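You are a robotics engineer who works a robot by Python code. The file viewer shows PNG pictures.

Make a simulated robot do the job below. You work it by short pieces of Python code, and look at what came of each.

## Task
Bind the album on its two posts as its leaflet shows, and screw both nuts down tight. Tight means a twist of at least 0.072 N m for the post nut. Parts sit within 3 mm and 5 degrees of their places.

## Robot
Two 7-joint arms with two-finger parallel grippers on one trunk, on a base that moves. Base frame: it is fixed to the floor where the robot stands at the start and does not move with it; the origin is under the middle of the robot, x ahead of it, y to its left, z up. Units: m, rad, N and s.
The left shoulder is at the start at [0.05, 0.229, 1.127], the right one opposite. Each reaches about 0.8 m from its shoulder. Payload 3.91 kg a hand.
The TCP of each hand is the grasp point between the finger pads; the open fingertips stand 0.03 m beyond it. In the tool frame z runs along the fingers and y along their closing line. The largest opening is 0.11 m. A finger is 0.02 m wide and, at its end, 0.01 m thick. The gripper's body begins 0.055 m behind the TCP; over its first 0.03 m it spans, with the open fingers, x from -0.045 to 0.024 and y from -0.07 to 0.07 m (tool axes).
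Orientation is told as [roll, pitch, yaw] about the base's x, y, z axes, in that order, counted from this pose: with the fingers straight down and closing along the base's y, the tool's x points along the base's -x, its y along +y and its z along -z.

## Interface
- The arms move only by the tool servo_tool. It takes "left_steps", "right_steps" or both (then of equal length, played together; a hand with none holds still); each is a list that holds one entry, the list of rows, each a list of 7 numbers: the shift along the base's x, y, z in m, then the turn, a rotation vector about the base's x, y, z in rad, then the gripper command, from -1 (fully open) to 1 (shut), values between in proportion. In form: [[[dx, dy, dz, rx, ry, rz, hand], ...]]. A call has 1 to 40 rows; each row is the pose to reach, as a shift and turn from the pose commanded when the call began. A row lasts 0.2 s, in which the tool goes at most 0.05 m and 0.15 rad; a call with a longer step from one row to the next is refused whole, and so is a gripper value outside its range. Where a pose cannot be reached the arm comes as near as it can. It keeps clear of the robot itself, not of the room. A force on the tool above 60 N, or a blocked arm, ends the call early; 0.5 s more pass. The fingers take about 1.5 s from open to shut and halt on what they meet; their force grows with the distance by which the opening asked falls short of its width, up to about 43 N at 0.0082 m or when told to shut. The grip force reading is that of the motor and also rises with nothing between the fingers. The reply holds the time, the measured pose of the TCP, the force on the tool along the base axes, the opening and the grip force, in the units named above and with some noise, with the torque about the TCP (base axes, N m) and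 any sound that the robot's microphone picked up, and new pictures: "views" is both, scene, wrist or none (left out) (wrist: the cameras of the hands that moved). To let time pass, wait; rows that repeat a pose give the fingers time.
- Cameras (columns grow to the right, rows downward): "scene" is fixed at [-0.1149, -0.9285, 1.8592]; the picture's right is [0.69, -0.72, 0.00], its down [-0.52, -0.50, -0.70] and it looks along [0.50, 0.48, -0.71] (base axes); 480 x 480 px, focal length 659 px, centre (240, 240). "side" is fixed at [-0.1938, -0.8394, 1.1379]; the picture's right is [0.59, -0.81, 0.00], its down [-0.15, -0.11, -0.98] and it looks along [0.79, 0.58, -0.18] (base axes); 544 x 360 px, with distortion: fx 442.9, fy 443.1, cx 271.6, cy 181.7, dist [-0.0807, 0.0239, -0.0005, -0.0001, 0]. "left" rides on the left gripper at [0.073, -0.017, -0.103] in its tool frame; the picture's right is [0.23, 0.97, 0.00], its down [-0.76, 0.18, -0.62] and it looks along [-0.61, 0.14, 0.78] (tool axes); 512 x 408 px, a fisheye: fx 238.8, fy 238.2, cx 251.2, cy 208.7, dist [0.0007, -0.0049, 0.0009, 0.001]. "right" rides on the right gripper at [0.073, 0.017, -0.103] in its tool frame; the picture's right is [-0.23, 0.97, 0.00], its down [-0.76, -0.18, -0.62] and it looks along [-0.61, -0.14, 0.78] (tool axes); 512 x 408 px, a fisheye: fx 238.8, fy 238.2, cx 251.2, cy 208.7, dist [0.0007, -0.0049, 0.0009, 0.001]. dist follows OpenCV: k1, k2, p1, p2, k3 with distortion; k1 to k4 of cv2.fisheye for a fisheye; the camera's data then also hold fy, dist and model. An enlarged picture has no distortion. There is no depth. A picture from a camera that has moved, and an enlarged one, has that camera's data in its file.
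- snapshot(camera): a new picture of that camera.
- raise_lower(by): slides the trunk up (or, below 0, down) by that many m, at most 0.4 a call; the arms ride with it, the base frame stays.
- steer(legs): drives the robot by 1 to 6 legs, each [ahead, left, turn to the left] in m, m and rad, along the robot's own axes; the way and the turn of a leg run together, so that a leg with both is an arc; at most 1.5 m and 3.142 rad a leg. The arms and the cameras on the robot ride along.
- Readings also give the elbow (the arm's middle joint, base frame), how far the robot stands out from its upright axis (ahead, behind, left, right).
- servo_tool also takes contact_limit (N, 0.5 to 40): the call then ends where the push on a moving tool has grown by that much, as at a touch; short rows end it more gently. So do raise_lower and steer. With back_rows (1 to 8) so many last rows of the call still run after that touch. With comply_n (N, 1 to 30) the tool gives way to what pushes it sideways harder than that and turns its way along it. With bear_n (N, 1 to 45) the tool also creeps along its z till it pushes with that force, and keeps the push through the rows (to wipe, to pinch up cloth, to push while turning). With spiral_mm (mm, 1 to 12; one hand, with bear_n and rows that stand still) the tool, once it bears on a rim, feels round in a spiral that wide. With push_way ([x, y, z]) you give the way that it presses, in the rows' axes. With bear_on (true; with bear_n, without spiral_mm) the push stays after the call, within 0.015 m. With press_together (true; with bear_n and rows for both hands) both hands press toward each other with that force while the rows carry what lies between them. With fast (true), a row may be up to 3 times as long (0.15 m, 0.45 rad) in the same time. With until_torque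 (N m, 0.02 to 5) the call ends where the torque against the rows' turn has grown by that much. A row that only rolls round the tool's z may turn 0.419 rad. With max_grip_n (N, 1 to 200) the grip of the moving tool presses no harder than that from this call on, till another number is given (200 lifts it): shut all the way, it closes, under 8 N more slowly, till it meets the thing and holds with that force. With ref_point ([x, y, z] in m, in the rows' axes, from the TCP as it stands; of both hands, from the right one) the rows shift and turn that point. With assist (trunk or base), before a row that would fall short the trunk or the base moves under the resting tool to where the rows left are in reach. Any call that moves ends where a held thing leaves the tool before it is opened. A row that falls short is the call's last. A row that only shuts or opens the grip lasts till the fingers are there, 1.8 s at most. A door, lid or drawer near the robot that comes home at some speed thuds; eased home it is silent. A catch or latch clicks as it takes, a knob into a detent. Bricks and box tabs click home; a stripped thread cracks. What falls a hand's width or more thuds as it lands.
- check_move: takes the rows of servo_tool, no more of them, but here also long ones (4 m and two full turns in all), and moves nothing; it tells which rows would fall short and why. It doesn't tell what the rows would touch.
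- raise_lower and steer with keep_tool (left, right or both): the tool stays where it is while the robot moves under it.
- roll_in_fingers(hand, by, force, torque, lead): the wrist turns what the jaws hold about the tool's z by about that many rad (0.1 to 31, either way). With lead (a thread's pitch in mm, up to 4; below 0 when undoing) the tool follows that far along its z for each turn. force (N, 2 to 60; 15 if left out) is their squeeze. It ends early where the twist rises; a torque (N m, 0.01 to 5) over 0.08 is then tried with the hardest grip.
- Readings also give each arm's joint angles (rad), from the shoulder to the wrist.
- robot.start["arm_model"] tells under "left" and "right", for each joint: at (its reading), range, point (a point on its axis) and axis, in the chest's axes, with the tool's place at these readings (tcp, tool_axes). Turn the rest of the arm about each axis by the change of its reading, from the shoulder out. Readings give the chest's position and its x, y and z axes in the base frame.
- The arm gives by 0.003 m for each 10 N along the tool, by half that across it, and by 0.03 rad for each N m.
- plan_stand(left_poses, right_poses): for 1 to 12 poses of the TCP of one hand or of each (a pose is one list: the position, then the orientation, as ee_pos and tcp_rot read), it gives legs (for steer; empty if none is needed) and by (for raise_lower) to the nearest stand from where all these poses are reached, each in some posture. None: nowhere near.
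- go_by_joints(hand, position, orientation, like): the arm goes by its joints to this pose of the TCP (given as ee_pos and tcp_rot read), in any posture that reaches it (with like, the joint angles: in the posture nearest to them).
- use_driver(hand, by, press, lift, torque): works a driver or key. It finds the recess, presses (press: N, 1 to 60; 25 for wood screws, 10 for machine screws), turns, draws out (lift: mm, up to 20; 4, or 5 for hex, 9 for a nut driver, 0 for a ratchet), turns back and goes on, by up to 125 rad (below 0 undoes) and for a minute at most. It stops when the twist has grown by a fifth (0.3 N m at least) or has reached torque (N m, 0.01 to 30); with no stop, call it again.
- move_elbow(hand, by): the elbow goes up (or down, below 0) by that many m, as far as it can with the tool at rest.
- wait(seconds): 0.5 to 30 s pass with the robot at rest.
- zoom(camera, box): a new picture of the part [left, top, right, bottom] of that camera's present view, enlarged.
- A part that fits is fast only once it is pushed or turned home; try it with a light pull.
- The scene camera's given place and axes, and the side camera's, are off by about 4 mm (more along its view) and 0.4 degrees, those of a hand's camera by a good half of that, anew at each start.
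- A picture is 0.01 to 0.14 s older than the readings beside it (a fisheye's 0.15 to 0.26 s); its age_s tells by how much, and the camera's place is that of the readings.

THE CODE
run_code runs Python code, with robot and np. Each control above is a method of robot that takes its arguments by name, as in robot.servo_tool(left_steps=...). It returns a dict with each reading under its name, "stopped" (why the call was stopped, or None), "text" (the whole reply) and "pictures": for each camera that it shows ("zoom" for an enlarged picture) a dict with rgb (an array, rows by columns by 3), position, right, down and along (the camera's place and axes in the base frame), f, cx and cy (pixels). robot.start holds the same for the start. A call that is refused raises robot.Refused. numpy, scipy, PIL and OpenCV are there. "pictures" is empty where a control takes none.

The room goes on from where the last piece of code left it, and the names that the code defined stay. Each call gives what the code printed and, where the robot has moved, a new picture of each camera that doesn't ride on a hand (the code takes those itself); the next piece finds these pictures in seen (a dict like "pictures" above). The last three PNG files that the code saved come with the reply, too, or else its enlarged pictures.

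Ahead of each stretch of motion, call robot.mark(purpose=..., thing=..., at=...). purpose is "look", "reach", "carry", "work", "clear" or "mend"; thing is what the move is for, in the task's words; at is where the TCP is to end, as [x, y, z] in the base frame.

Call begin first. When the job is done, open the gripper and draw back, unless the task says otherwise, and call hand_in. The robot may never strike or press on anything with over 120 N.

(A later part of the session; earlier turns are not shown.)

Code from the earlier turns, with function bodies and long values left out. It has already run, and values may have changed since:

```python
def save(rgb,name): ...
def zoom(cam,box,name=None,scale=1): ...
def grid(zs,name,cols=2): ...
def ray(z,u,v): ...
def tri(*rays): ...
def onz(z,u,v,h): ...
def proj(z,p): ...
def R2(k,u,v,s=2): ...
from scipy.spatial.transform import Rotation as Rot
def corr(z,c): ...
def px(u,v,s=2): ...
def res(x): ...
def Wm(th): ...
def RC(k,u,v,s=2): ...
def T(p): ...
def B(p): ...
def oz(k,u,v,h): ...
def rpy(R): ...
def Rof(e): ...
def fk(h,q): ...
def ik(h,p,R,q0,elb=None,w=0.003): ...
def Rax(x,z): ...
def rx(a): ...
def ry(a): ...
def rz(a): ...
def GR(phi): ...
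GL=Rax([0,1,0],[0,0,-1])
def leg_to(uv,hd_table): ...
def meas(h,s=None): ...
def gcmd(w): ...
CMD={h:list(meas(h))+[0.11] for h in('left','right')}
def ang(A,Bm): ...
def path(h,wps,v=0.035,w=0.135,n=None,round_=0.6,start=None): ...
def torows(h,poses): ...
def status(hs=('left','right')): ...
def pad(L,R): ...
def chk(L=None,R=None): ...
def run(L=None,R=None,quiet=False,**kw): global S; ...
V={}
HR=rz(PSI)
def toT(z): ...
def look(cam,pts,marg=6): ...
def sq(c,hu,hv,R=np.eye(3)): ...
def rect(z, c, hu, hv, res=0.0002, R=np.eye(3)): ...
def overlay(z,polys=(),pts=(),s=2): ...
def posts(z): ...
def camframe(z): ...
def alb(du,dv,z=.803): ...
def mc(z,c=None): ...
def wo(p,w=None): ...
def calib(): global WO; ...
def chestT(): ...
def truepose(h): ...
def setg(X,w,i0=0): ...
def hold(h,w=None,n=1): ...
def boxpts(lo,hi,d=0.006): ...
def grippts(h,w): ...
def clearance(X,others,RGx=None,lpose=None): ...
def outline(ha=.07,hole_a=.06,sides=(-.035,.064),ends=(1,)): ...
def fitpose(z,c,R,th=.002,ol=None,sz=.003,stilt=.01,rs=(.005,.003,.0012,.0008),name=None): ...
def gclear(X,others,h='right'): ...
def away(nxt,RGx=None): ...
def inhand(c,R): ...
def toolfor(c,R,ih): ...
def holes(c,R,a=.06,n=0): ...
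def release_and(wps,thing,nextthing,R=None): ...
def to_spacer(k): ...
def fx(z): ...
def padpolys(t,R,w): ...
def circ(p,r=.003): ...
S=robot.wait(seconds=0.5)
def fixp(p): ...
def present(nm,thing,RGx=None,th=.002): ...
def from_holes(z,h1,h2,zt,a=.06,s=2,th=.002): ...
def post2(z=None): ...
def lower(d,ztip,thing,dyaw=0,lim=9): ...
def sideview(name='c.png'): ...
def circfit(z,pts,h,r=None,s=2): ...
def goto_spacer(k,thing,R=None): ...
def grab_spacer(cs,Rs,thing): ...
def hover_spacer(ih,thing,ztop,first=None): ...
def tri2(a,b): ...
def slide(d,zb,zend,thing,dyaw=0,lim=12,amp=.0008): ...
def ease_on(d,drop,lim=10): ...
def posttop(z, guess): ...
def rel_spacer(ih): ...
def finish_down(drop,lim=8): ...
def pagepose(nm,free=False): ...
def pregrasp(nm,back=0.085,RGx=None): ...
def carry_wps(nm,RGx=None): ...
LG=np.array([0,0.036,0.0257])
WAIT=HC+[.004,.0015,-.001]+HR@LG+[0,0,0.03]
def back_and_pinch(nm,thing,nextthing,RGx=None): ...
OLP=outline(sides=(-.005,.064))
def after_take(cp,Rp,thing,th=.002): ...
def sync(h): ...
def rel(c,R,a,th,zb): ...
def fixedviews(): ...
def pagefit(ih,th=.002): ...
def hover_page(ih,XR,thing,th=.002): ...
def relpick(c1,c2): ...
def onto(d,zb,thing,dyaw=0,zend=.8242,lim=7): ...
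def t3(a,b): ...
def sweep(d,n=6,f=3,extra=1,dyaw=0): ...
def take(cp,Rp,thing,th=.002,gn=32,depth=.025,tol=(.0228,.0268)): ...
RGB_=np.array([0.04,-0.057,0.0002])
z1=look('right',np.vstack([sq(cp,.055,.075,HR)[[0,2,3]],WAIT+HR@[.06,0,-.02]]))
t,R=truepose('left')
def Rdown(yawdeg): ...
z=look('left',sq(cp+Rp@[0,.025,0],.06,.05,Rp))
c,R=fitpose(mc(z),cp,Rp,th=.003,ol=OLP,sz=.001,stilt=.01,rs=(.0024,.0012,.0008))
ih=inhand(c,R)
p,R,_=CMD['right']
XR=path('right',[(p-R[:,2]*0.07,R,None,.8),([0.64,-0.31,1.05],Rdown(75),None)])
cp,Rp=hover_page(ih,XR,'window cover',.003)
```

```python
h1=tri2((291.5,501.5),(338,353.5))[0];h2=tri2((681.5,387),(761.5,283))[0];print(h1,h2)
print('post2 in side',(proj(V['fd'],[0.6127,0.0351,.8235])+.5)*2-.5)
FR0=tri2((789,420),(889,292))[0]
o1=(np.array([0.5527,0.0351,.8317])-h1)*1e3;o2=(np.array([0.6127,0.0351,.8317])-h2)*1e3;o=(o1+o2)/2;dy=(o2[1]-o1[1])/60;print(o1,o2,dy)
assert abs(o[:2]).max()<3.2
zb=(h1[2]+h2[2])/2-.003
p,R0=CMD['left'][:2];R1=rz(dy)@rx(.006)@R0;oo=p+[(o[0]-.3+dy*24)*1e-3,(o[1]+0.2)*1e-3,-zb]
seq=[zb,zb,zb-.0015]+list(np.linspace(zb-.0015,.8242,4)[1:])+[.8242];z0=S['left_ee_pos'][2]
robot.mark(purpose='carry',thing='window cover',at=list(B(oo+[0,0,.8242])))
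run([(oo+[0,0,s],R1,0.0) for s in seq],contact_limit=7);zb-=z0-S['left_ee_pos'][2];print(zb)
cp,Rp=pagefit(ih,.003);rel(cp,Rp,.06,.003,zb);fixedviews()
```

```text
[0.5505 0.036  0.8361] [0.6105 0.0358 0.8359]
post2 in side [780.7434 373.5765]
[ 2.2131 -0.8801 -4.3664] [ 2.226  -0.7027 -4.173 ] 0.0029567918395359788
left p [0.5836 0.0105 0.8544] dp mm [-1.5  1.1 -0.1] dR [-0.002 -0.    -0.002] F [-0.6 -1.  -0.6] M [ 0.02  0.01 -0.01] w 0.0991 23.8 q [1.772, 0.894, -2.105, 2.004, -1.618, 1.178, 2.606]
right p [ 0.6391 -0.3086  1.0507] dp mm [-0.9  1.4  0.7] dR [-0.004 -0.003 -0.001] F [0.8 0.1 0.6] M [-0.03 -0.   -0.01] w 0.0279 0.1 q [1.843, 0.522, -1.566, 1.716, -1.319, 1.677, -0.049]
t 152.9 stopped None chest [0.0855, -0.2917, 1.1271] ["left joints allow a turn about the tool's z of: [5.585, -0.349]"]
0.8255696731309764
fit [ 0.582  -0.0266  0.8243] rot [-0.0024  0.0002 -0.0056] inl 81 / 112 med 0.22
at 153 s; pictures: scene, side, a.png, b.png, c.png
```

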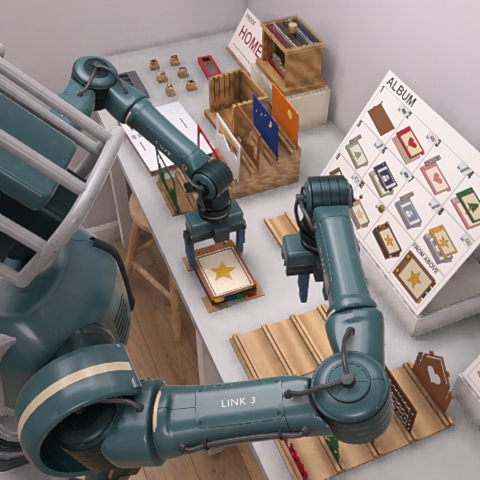

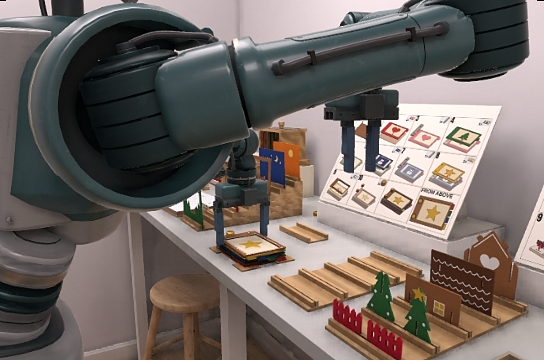

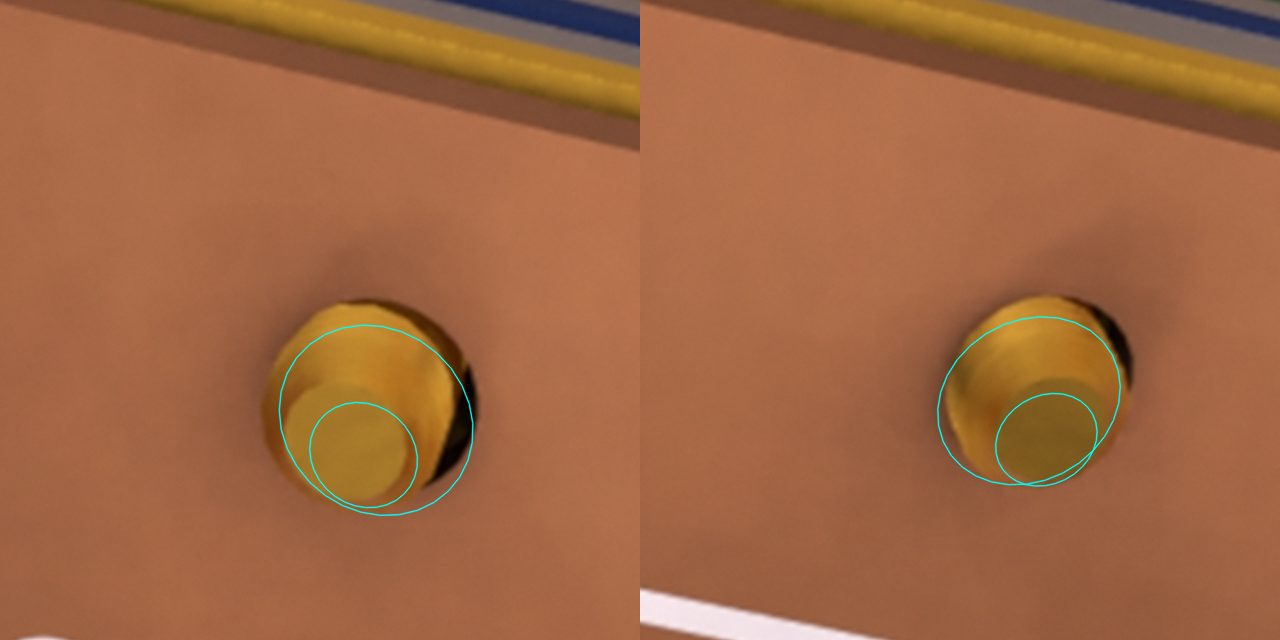

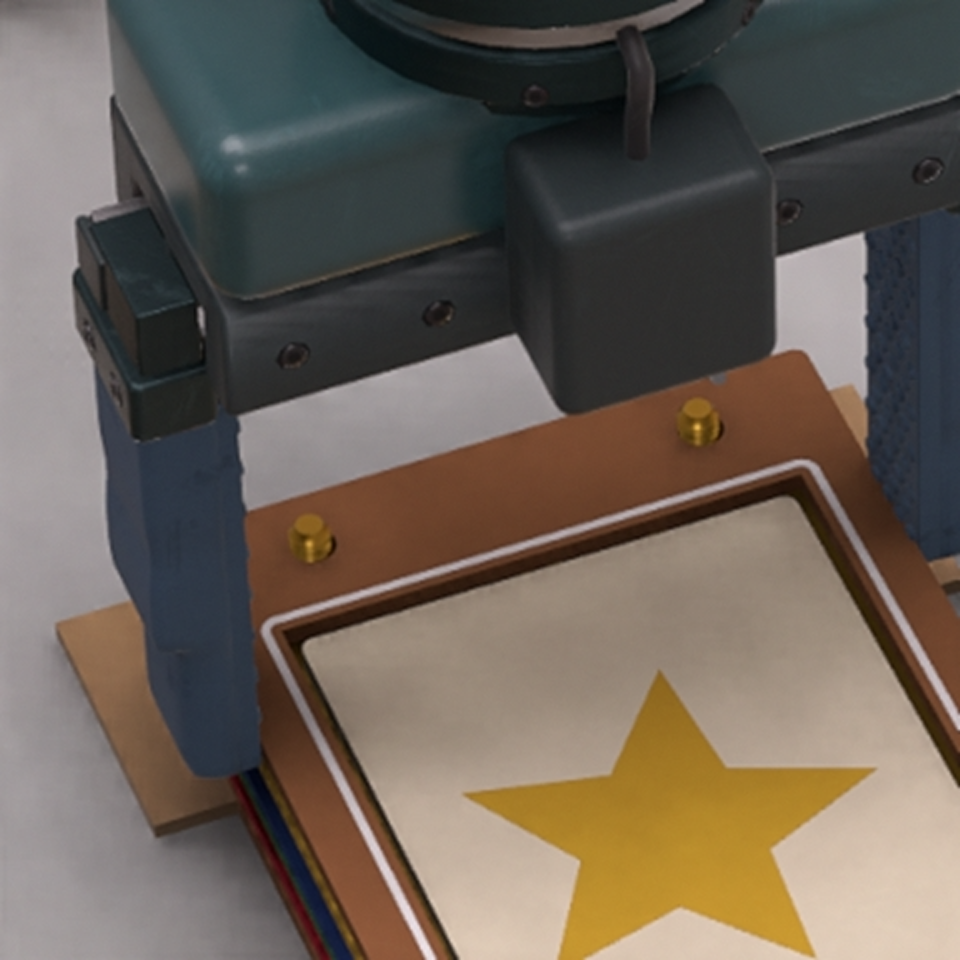

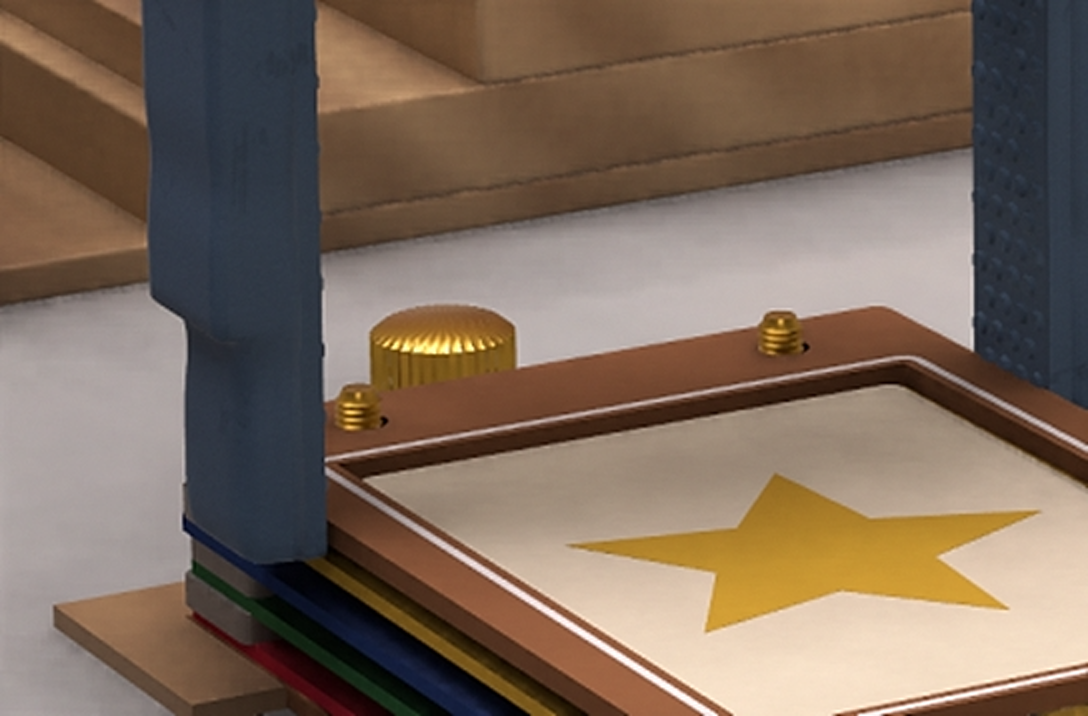

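```python
d=tri2((806,463),(911,357))[0]-FR0;print((np.array([0.6127,0.0351,.8265])-h2-d)*1e3)
dn=sweep((-1.1,-0.1),n=6,f=2.5)
fixedviews()
```

```text
[-0.0122  0.5463 -0.6669]
left p [0.5824 0.0095 0.8523] dp mm [-1.6  0.2 -2.2] dR [-0.002 -0.    -0.002] F [ 0.5 -0.6  2.5] M [ 0.02  0.06 -0.02] w 0.0991 24.3 q [1.768, 0.895, -2.107, 2.004, -1.62, 1.176, 2.606]
right p [ 0.6391 -0.3088  1.0506] dp mm [-0.9  1.2  0.6] dR [-0.004 -0.003 -0.001] F [-0.7  0.8  0.8] M [0.   0.04 0.01] w 0.0279 0.1 q [1.843, 0.522, -1.566, 1.716, -1.319, 1.677, -0.049]
t 154.4 stopped None chest [0.0854, -0.2918, 1.1271] ["left joints allow a turn about the tool's z of: [5.585, -0.349]"]
went down 0.002100000000000102 [0.5836 0.0107 0.8512]
at 154 s; pictures: scene, side, b.png, c.png
```

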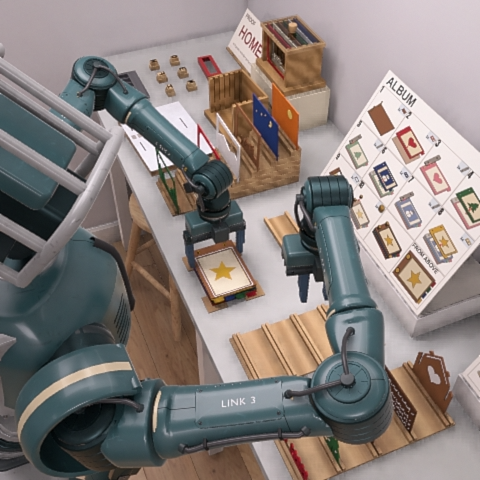

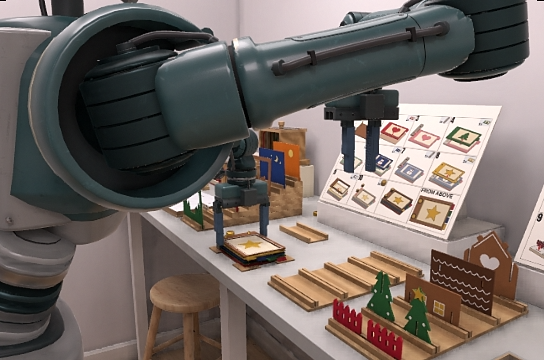

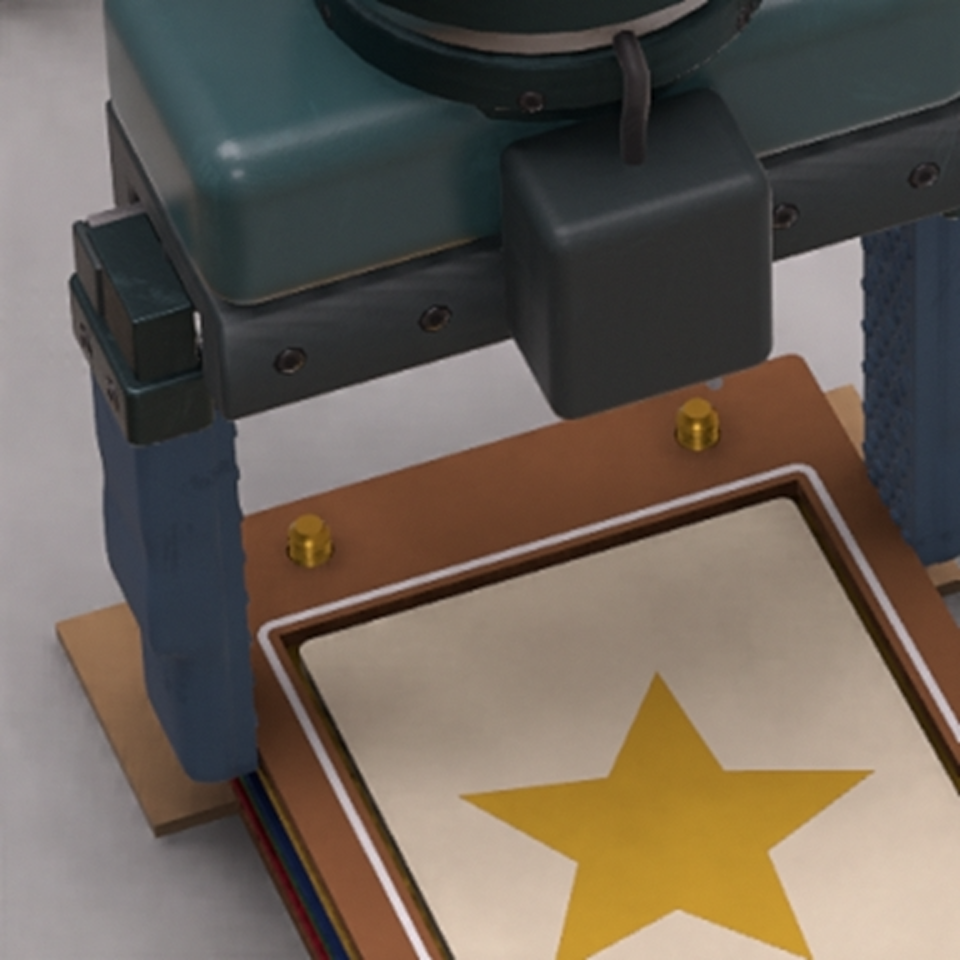

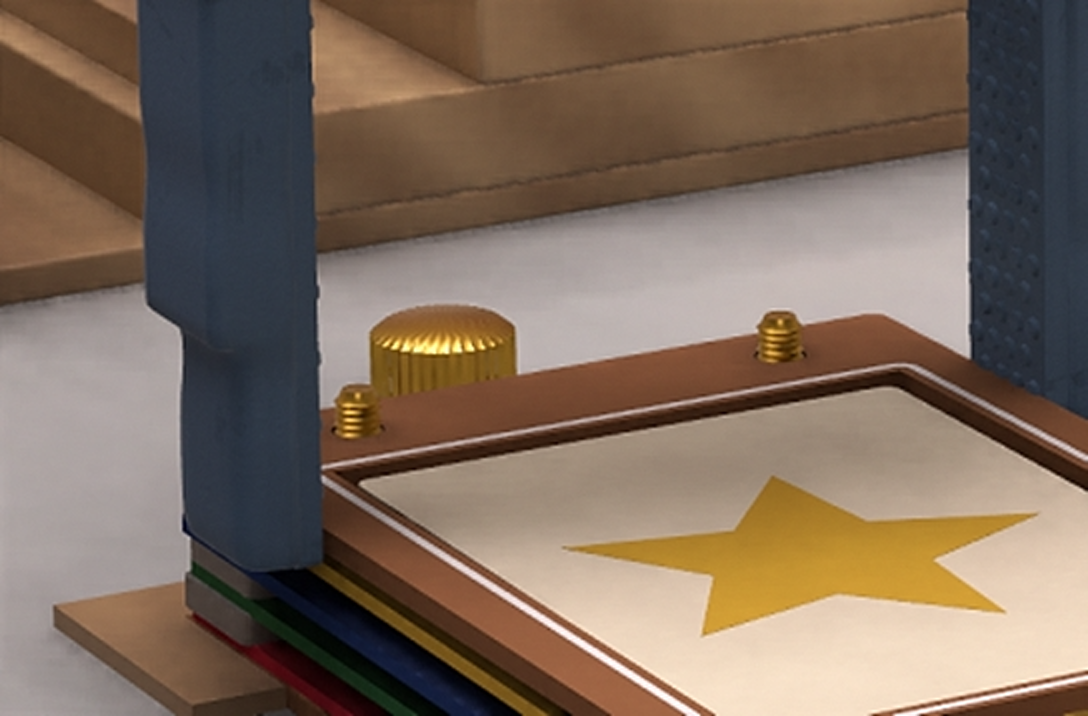

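```python
p,R0=sync('left')
robot.mark(purpose='clear',thing='window cover',at=list(B(p)))
run([(p,R0,0.11)]*2)
sideview('a.png');fixedviews()
```

```text
left p [0.581  0.0106 0.8505] dp mm [-2.   0.4 -1.3] dR [-0.     0.001 -0.001] F [-0.5  0.1 -0.9] M [-0.04  0.01  0.  ] w 0.1098 0.0 q [1.766, 0.897, -2.108, 2.007, -1.625, 1.176, 2.608]
right p [ 0.6391 -0.3086  1.0507] dp mm [-0.9  1.4  0.7] dR [-0.004 -0.003 -0.001] F [-0.  -0.2 -0.1] M [-0.    0.03  0.04] w 0.0279 0.1 q [1.845, 0.522, -1.566, 1.716, -1.318, 1.677, -0.049]
t 155.2 stopped None chest [0.0854, -0.2917, 1.127] ["left joints allow a turn about the tool's z of: [5.585, -0.349]"]
at 155 s; pictures: scene, side, a.png, b.png, c.png
```

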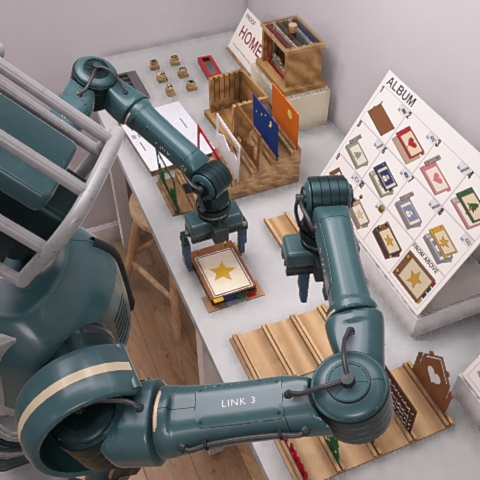

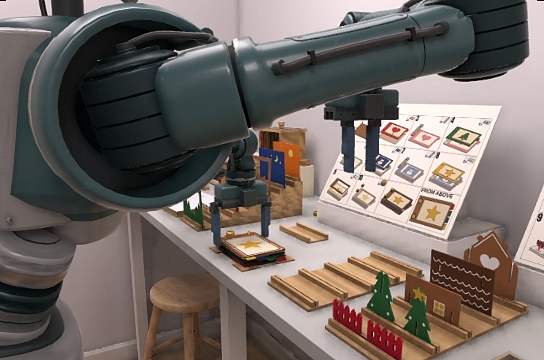

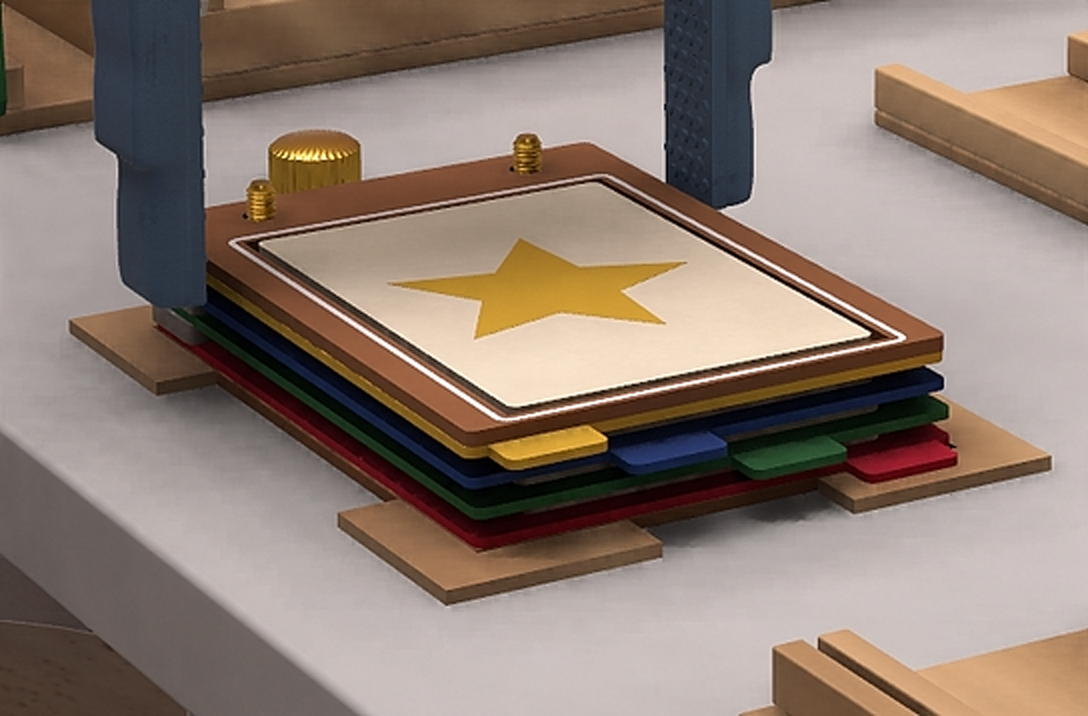

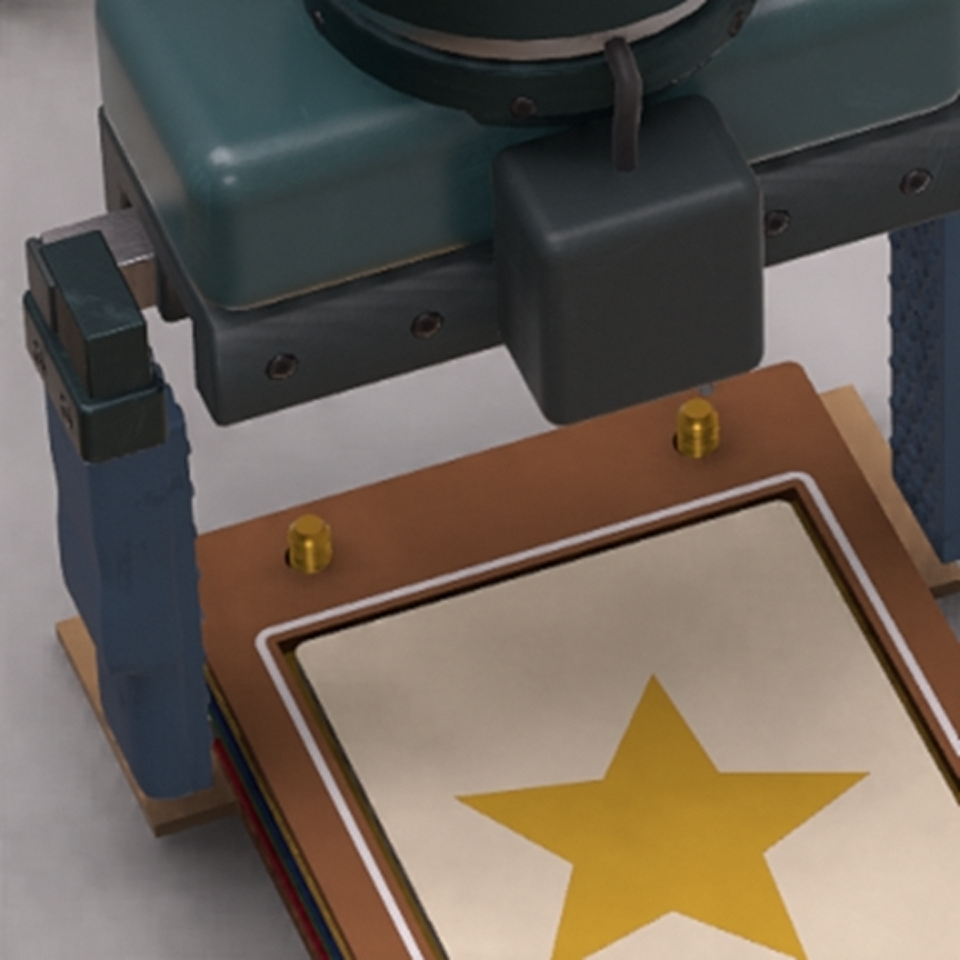

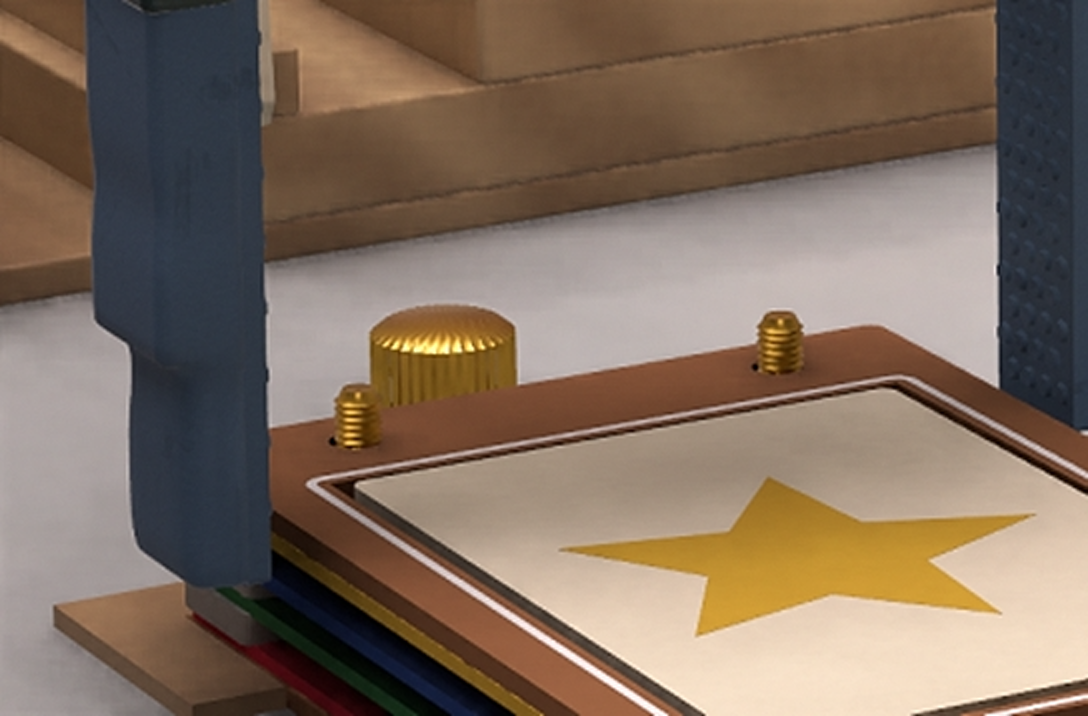

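```python
print('green panel',t3(('s_n1',106,292),('d_all',148,605)),'cream',t3(('s_n1',344,165),('d_all',228,565)))
N1=wo([0.6053,0.1161,0.811]);N1[1]-=.0007;print(N1)
p,R0=sync('left');RN=Rdown(-3)
X=path('left',[(p*[1,1,0]+[0,0,0.882],R0,None,.6),(N1*[1,1,0]+[0,-.02,0.885],RN,None),(N1*[1,1,0]+[0,0,0.872],RN,None,.5),(N1*[1,1,0]+[0,0,0.852],RN,None,.4)])
X=setg(X,0.036,4)
print([(x[0][1].round(3),x[0][2].round(3)) for x in X])
t=chk(X);assert 'every row' in t
robot.mark(purpose='reach',thing='first post nut',at=list(B(N1*[1,1,0]+[0,0,.832])))
run(X+[X[-1]]*2)
V['n1']=mc(look('left',sq(N1-[0,0,.005],.024,.024),3));t,R=truepose('left');print(t)
save(overlay(V['n1'],[circ(N1*[1,1,0]+[0,0,zz],.01) for zz in(.7992,.8092)]+padpolys(t,R,.036)),'a.png')
V['fs']=fx(look('scene',sq(N1,.04,.04)));V['fd']=fx(look('side',sq(N1+[0,0,.01],.04,.04)))
save(overlay(V['fs'],padpolys(t,R,.036)),'b.png');save(overlay(V['fd'],padpolys(t,R,.036)),'c.png')
```

```text
green panel (array([0.5572, 0.1858, 0.8074]), np.float64(0.0008345036186137037)) cream (array([0.6068, 0.1844, 0.8242]), np.float64(0.0006896139459342942))
[0.6022 0.1143 0.81  ]
[(np.float64(0.011), np.float64(0.857)), (np.float64(0.011), np.float64(0.87)), (np.float64(0.014), np.float64(0.882)), (np.float64(0.02), np.float64(0.882)), (np.float64(0.027), np.float64(0.883)), (np.float64(0.034), np.float64(0.883)), (np.float64(0.04), np.float64(0.883)), (np.float64(0.047), np.float64(0.883)), (np.float64(0.054), np.float64(0.884)), (np.float64(0.06), np.float64(0.884)), (np.float64(0.067), np.float64(0.884)), (np.float64(0.074), np.float64(0.884)), (np.float64(0.08), np.float64(0.884)), (np.float64(0.087), np.float64(0.885)), (np.float64(0.095), np.float64(0.884)), (np.float64(0.107), np.float64(0.877)), (np.float64(0.114), np.float64(0.865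)), (np.float64(0.114), np.float64(0.856)), (np.float64(0.114), np.float64(0.852))]
check: 19 every row is in reach
left p [0.6034 0.1125 0.8545] dp mm [ 1.2 -1.9  2.5] dR [ 0.004  0.004 -0.003] F [ 0.4  0.1 -0.5] M [0.01 0.01 0.01] w 0.0362 0.0 q [1.777, 1.098, -2.105, 1.845, -1.576, 1.215, 0.618]
right p [ 0.6391 -0.3086  1.0507] dp mm [-0.9  1.4  0.7] dR [-0.004 -0.003 -0.001] F [ 0.8 -0.   0. ] M [-0.02 -0.01 -0.03] w 0.0279 0.1 q [1.845, 0.522, -1.566, 1.716, -1.318, 1.677, -0.049]
t 159.5 stopped None chest [0.0854, -0.2917, 1.1269] ["left joints allow a turn about the tool's z of: [3.491, -2.269]"]
[0.604  0.1133 0.853 ]
at 160 s; pictures: scene, side, a.png, b.png, c.png
```

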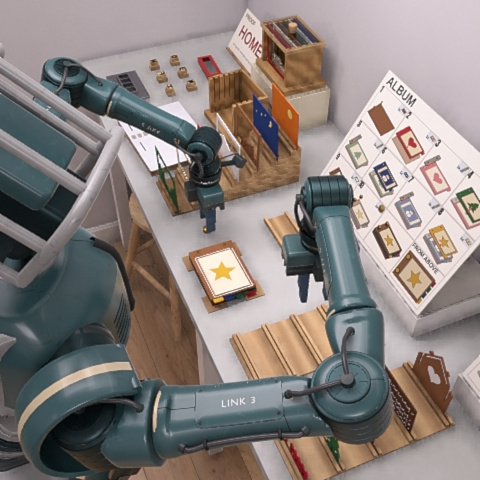

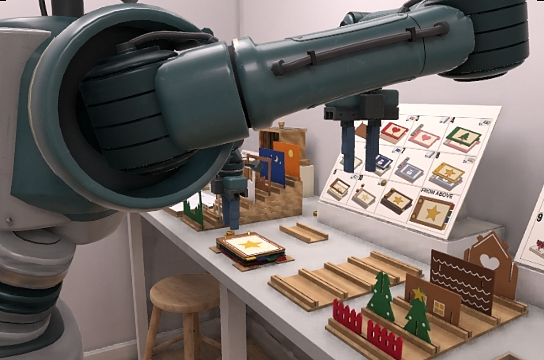

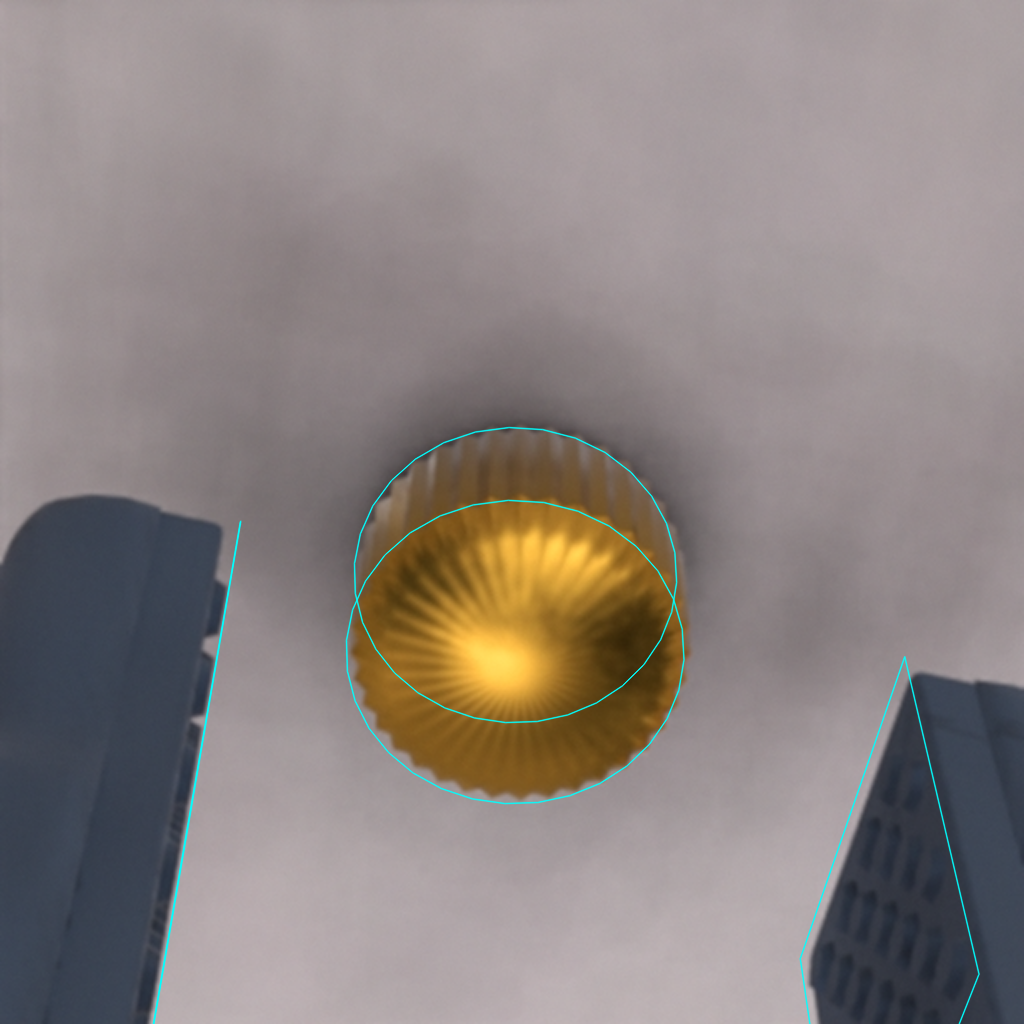

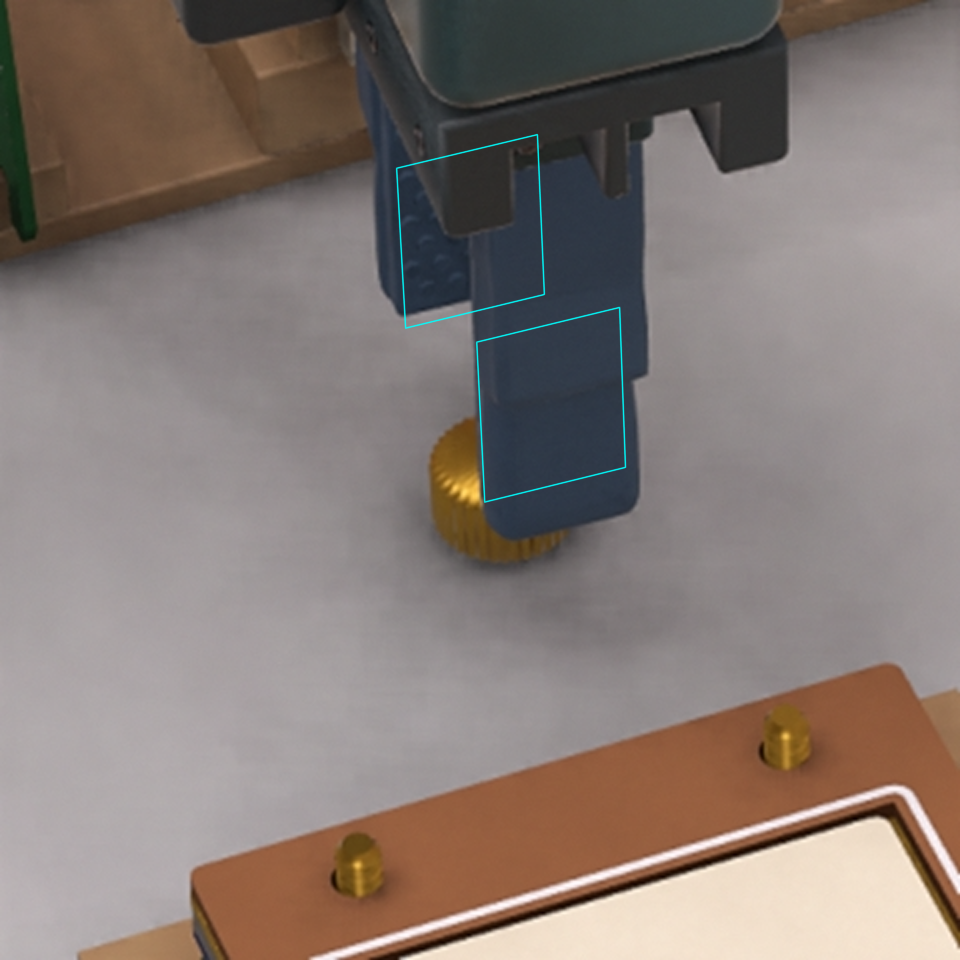

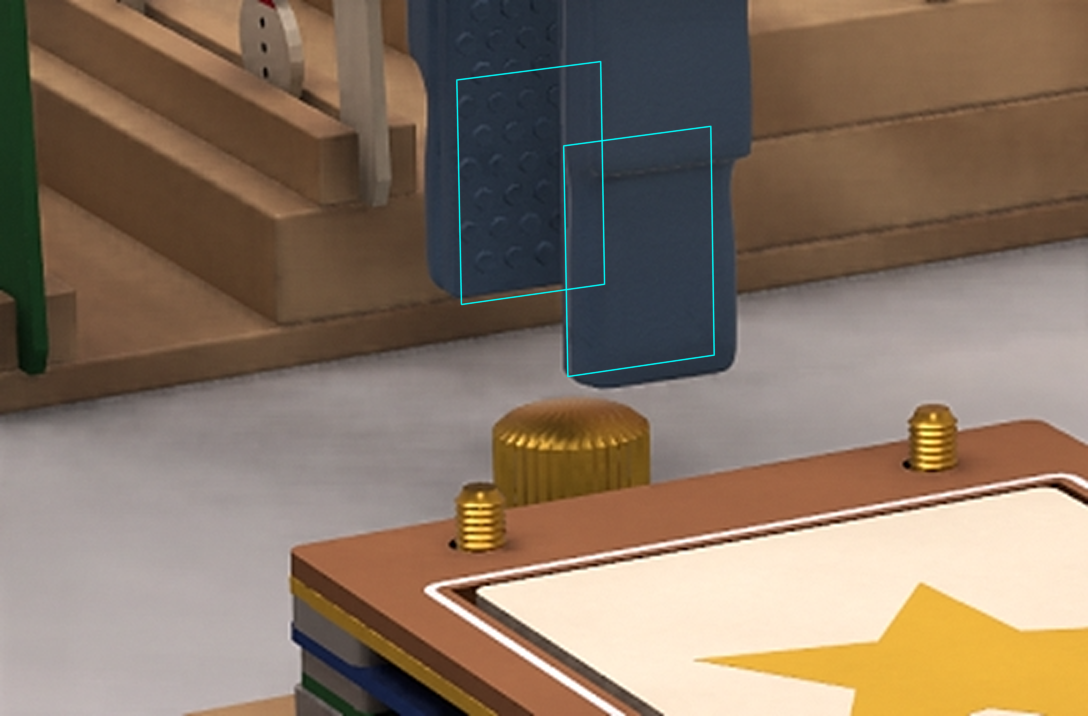

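```python
import inspect
status()
print(CMD)
```

```text
left p [0.6034 0.1125 0.8545] dp mm [ 1.2 -1.9  2.5] dR [ 0.004  0.004 -0.003] F [ 0.4  0.1 -0.5] M [0.01 0.01 0.01] w 0.0362 0.0 q [1.777, 1.098, -2.105, 1.845, -1.576, 1.215, 0.618]
right p [ 0.6391 -0.3086  1.0507] dp mm [-0.9  1.4  0.7] dR [-0.004 -0.003 -0.001] F [ 0.8 -0.   0. ] M [-0.02 -0.01 -0.03] w 0.0279 0.1 q [1.845, 0.522, -1.566, 1.716, -1.318, 1.677, -0.049]
t 159.5 stopped None chest [0.0854, -0.2917, 1.1269] ["left joints allow a turn about the tool's z of: [3.491, -2.269]"]
{'left': [array([0.6022, 0.1143, 0.852 ]), array([[ 0.9986, -0.0523,  0.    ],
       [-0.0523, -0.9986,  0.    ],
       [-0.    ,  0.    , -1.    ]]), 0.036], 'right': [array([ 0.64, -0.31,  1.05]), array([[ 0.2588,  0.9659,  0.    ],
       [ 0.9659, -0.2588, -0.    ],
       [-0.    ,  0.    , -1.    ]]), 0.028]}
at 160 s; pictures: none, as the robot has not moved
```

```python
print(N1)
pn=np.array([N1[0],N1[1],0.815])
zs=fx(look('scene',sq(pn,.03,.03)));zd=fx(look('side',np.vstack([sq(pn+[0,0,.02],.03,.03),sq(pn-[0,0,.02],.03,.03)])));zl=mc(look('left',sq(pn,.03,.03)))
t,R=truepose('left');print(t)
for z,n in((zs,'a.png'),(zd,'b.png'),(zl,'c.png')):
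    save(overlay(z,[circ([N1[0],N1[1],.8092],.01)]),n)
```

```text
[0.6022 0.1143 0.81  ]
[0.604  0.1133 0.853 ]
at 160 s; pictures: a.png, b.png, c.png
```

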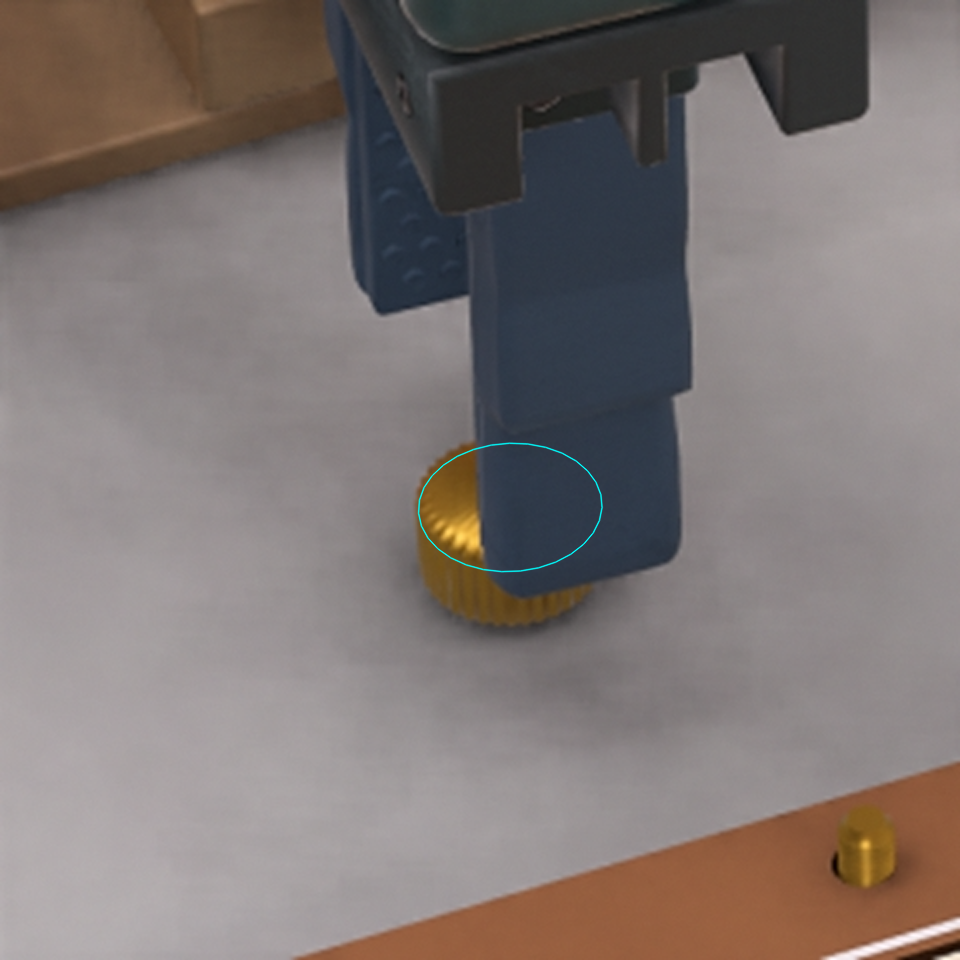

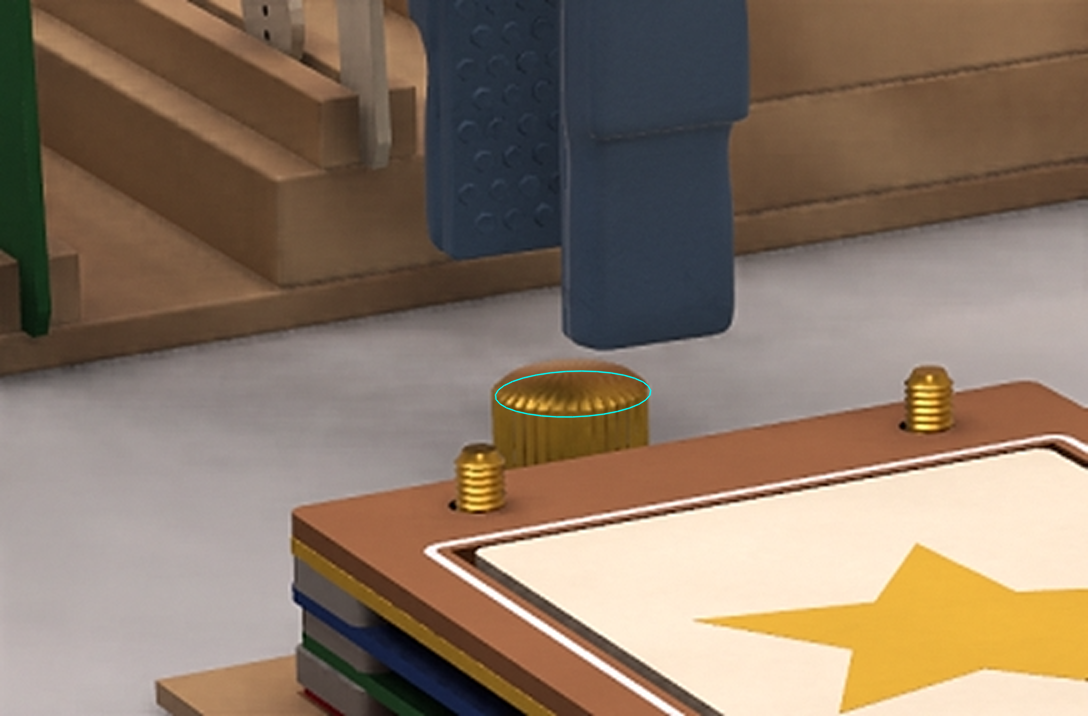

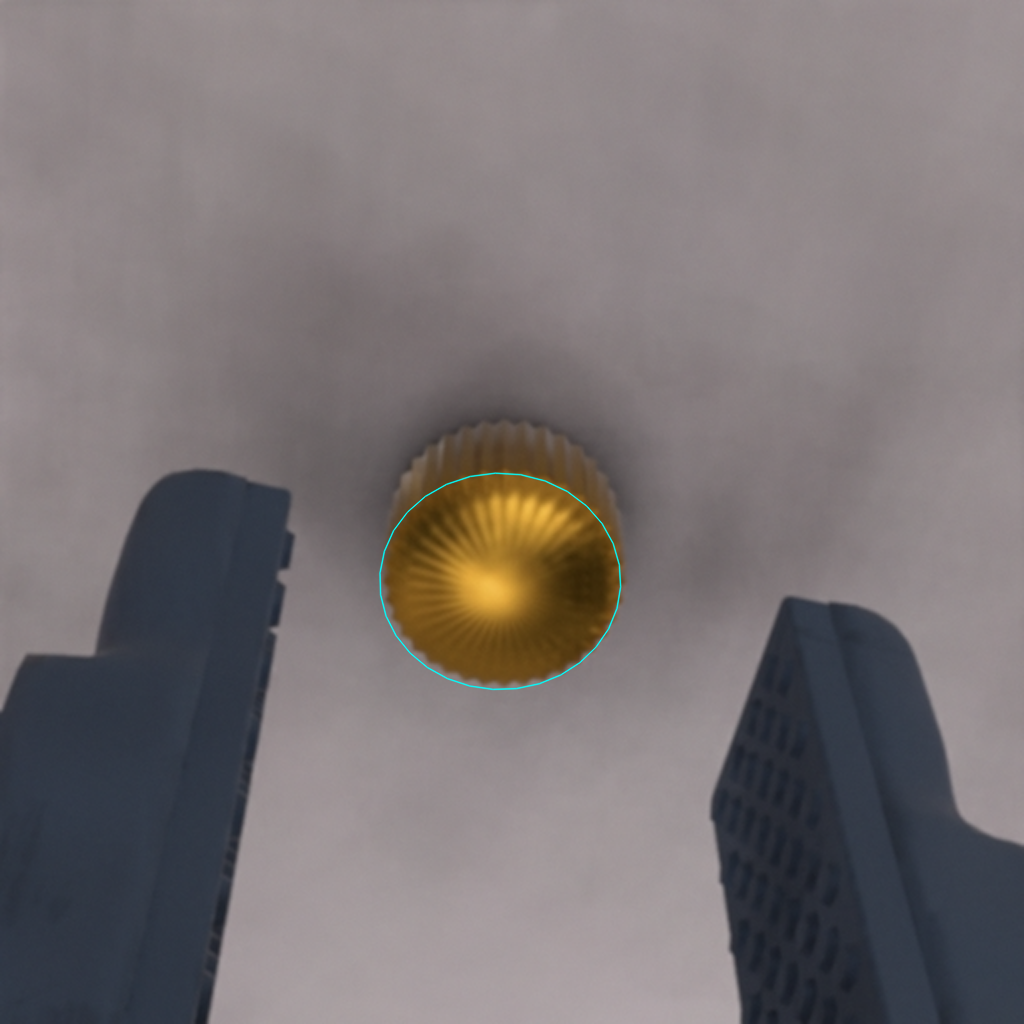

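```python
p0=CMD['left'][0].copy()
tg=p0+np.array([-.0017,.0008,-.0215])
robot.mark(purpose='reach',thing='post nut',at=list(B([N1[0],N1[1],.8322])))
X=path('left',[(tg,RN,0.030)],v=0.005)
run(X+[X[-1]]*2,contact_limit=6)
t,R=truepose('left');print(t)
pn=np.array([N1[0],N1[1],0.808])
zs=fx(look('scene',sq(pn,.025,.025)));zd=fx(look('side',np.vstack([sq(pn+[0,0,.02],.03,.03),sq(pn-[0,0,.01],.03,.03)])));zl=mc(look('left',sq(pn,.025,.025)))
w=S['left_gripper_width'] if 'left_gripper_width' in S else 0.03
print([k for k in S.keys()])
for z,n in((zs,'a.png'),(zd,'b.png'),(zl,'c.png')):
    save(overlay(z,[circ([N1[0],N1[1],.8092],.01)]+list(padpolys(t,R,0.03))),n)
```

```text
left p [0.6026 0.1143 0.8303] dp mm [ 2.1 -0.8 -0.2] dR [ 0.004  0.004 -0.003] F [-0.  -0.2 -0.2] M [ 0.02  0.01 -0.01] w 0.03 0.0 q [1.724, 1.086, -2.117, 1.827, -1.607, 1.162, 0.625]
right p [ 0.6391 -0.3086  1.0507] dp mm [-0.9  1.4  0.7] dR [-0.004 -0.003 -0.001] F [ 0.1 -0.6 -1. ] M [ 0.02 -0.01 -0.01] w 0.0279 0.2 q [1.845, 0.522, -1.566, 1.716, -1.318, 1.677, -0.049]
t 161.5 stopped None chest [0.0854, -0.2917, 1.1269] ["left joints allow a turn about the tool's z of: [3.491, -2.269]"]
[0.6021 0.1143 0.83  ]
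['stopped', 'text', 'time', 'left_ee_pos', 'left_tcp_rot', 'left_ft_force', 'left_mean force', 'left_wrist_torque', 'left_grip_width', 'left_grip_force', 'left_joint angles', 'left_elbow', 'right_ee_pos', 'right_tcp_rot', 'right_ft_force', 'right_mean force', 'right_wrist_torque', 'right_grip_width', 'right_grip_force', 'right_joint angles', 'right_elbow', "left joints allow a turn about the tool's z of", 'trunk travel left (down, up)', 'robot x, y, heading', 'stands out', 'chest position', 'chest axes', 'pictures']
at 162 s; pictures: scene, side, a.png, b.png, c.png
```

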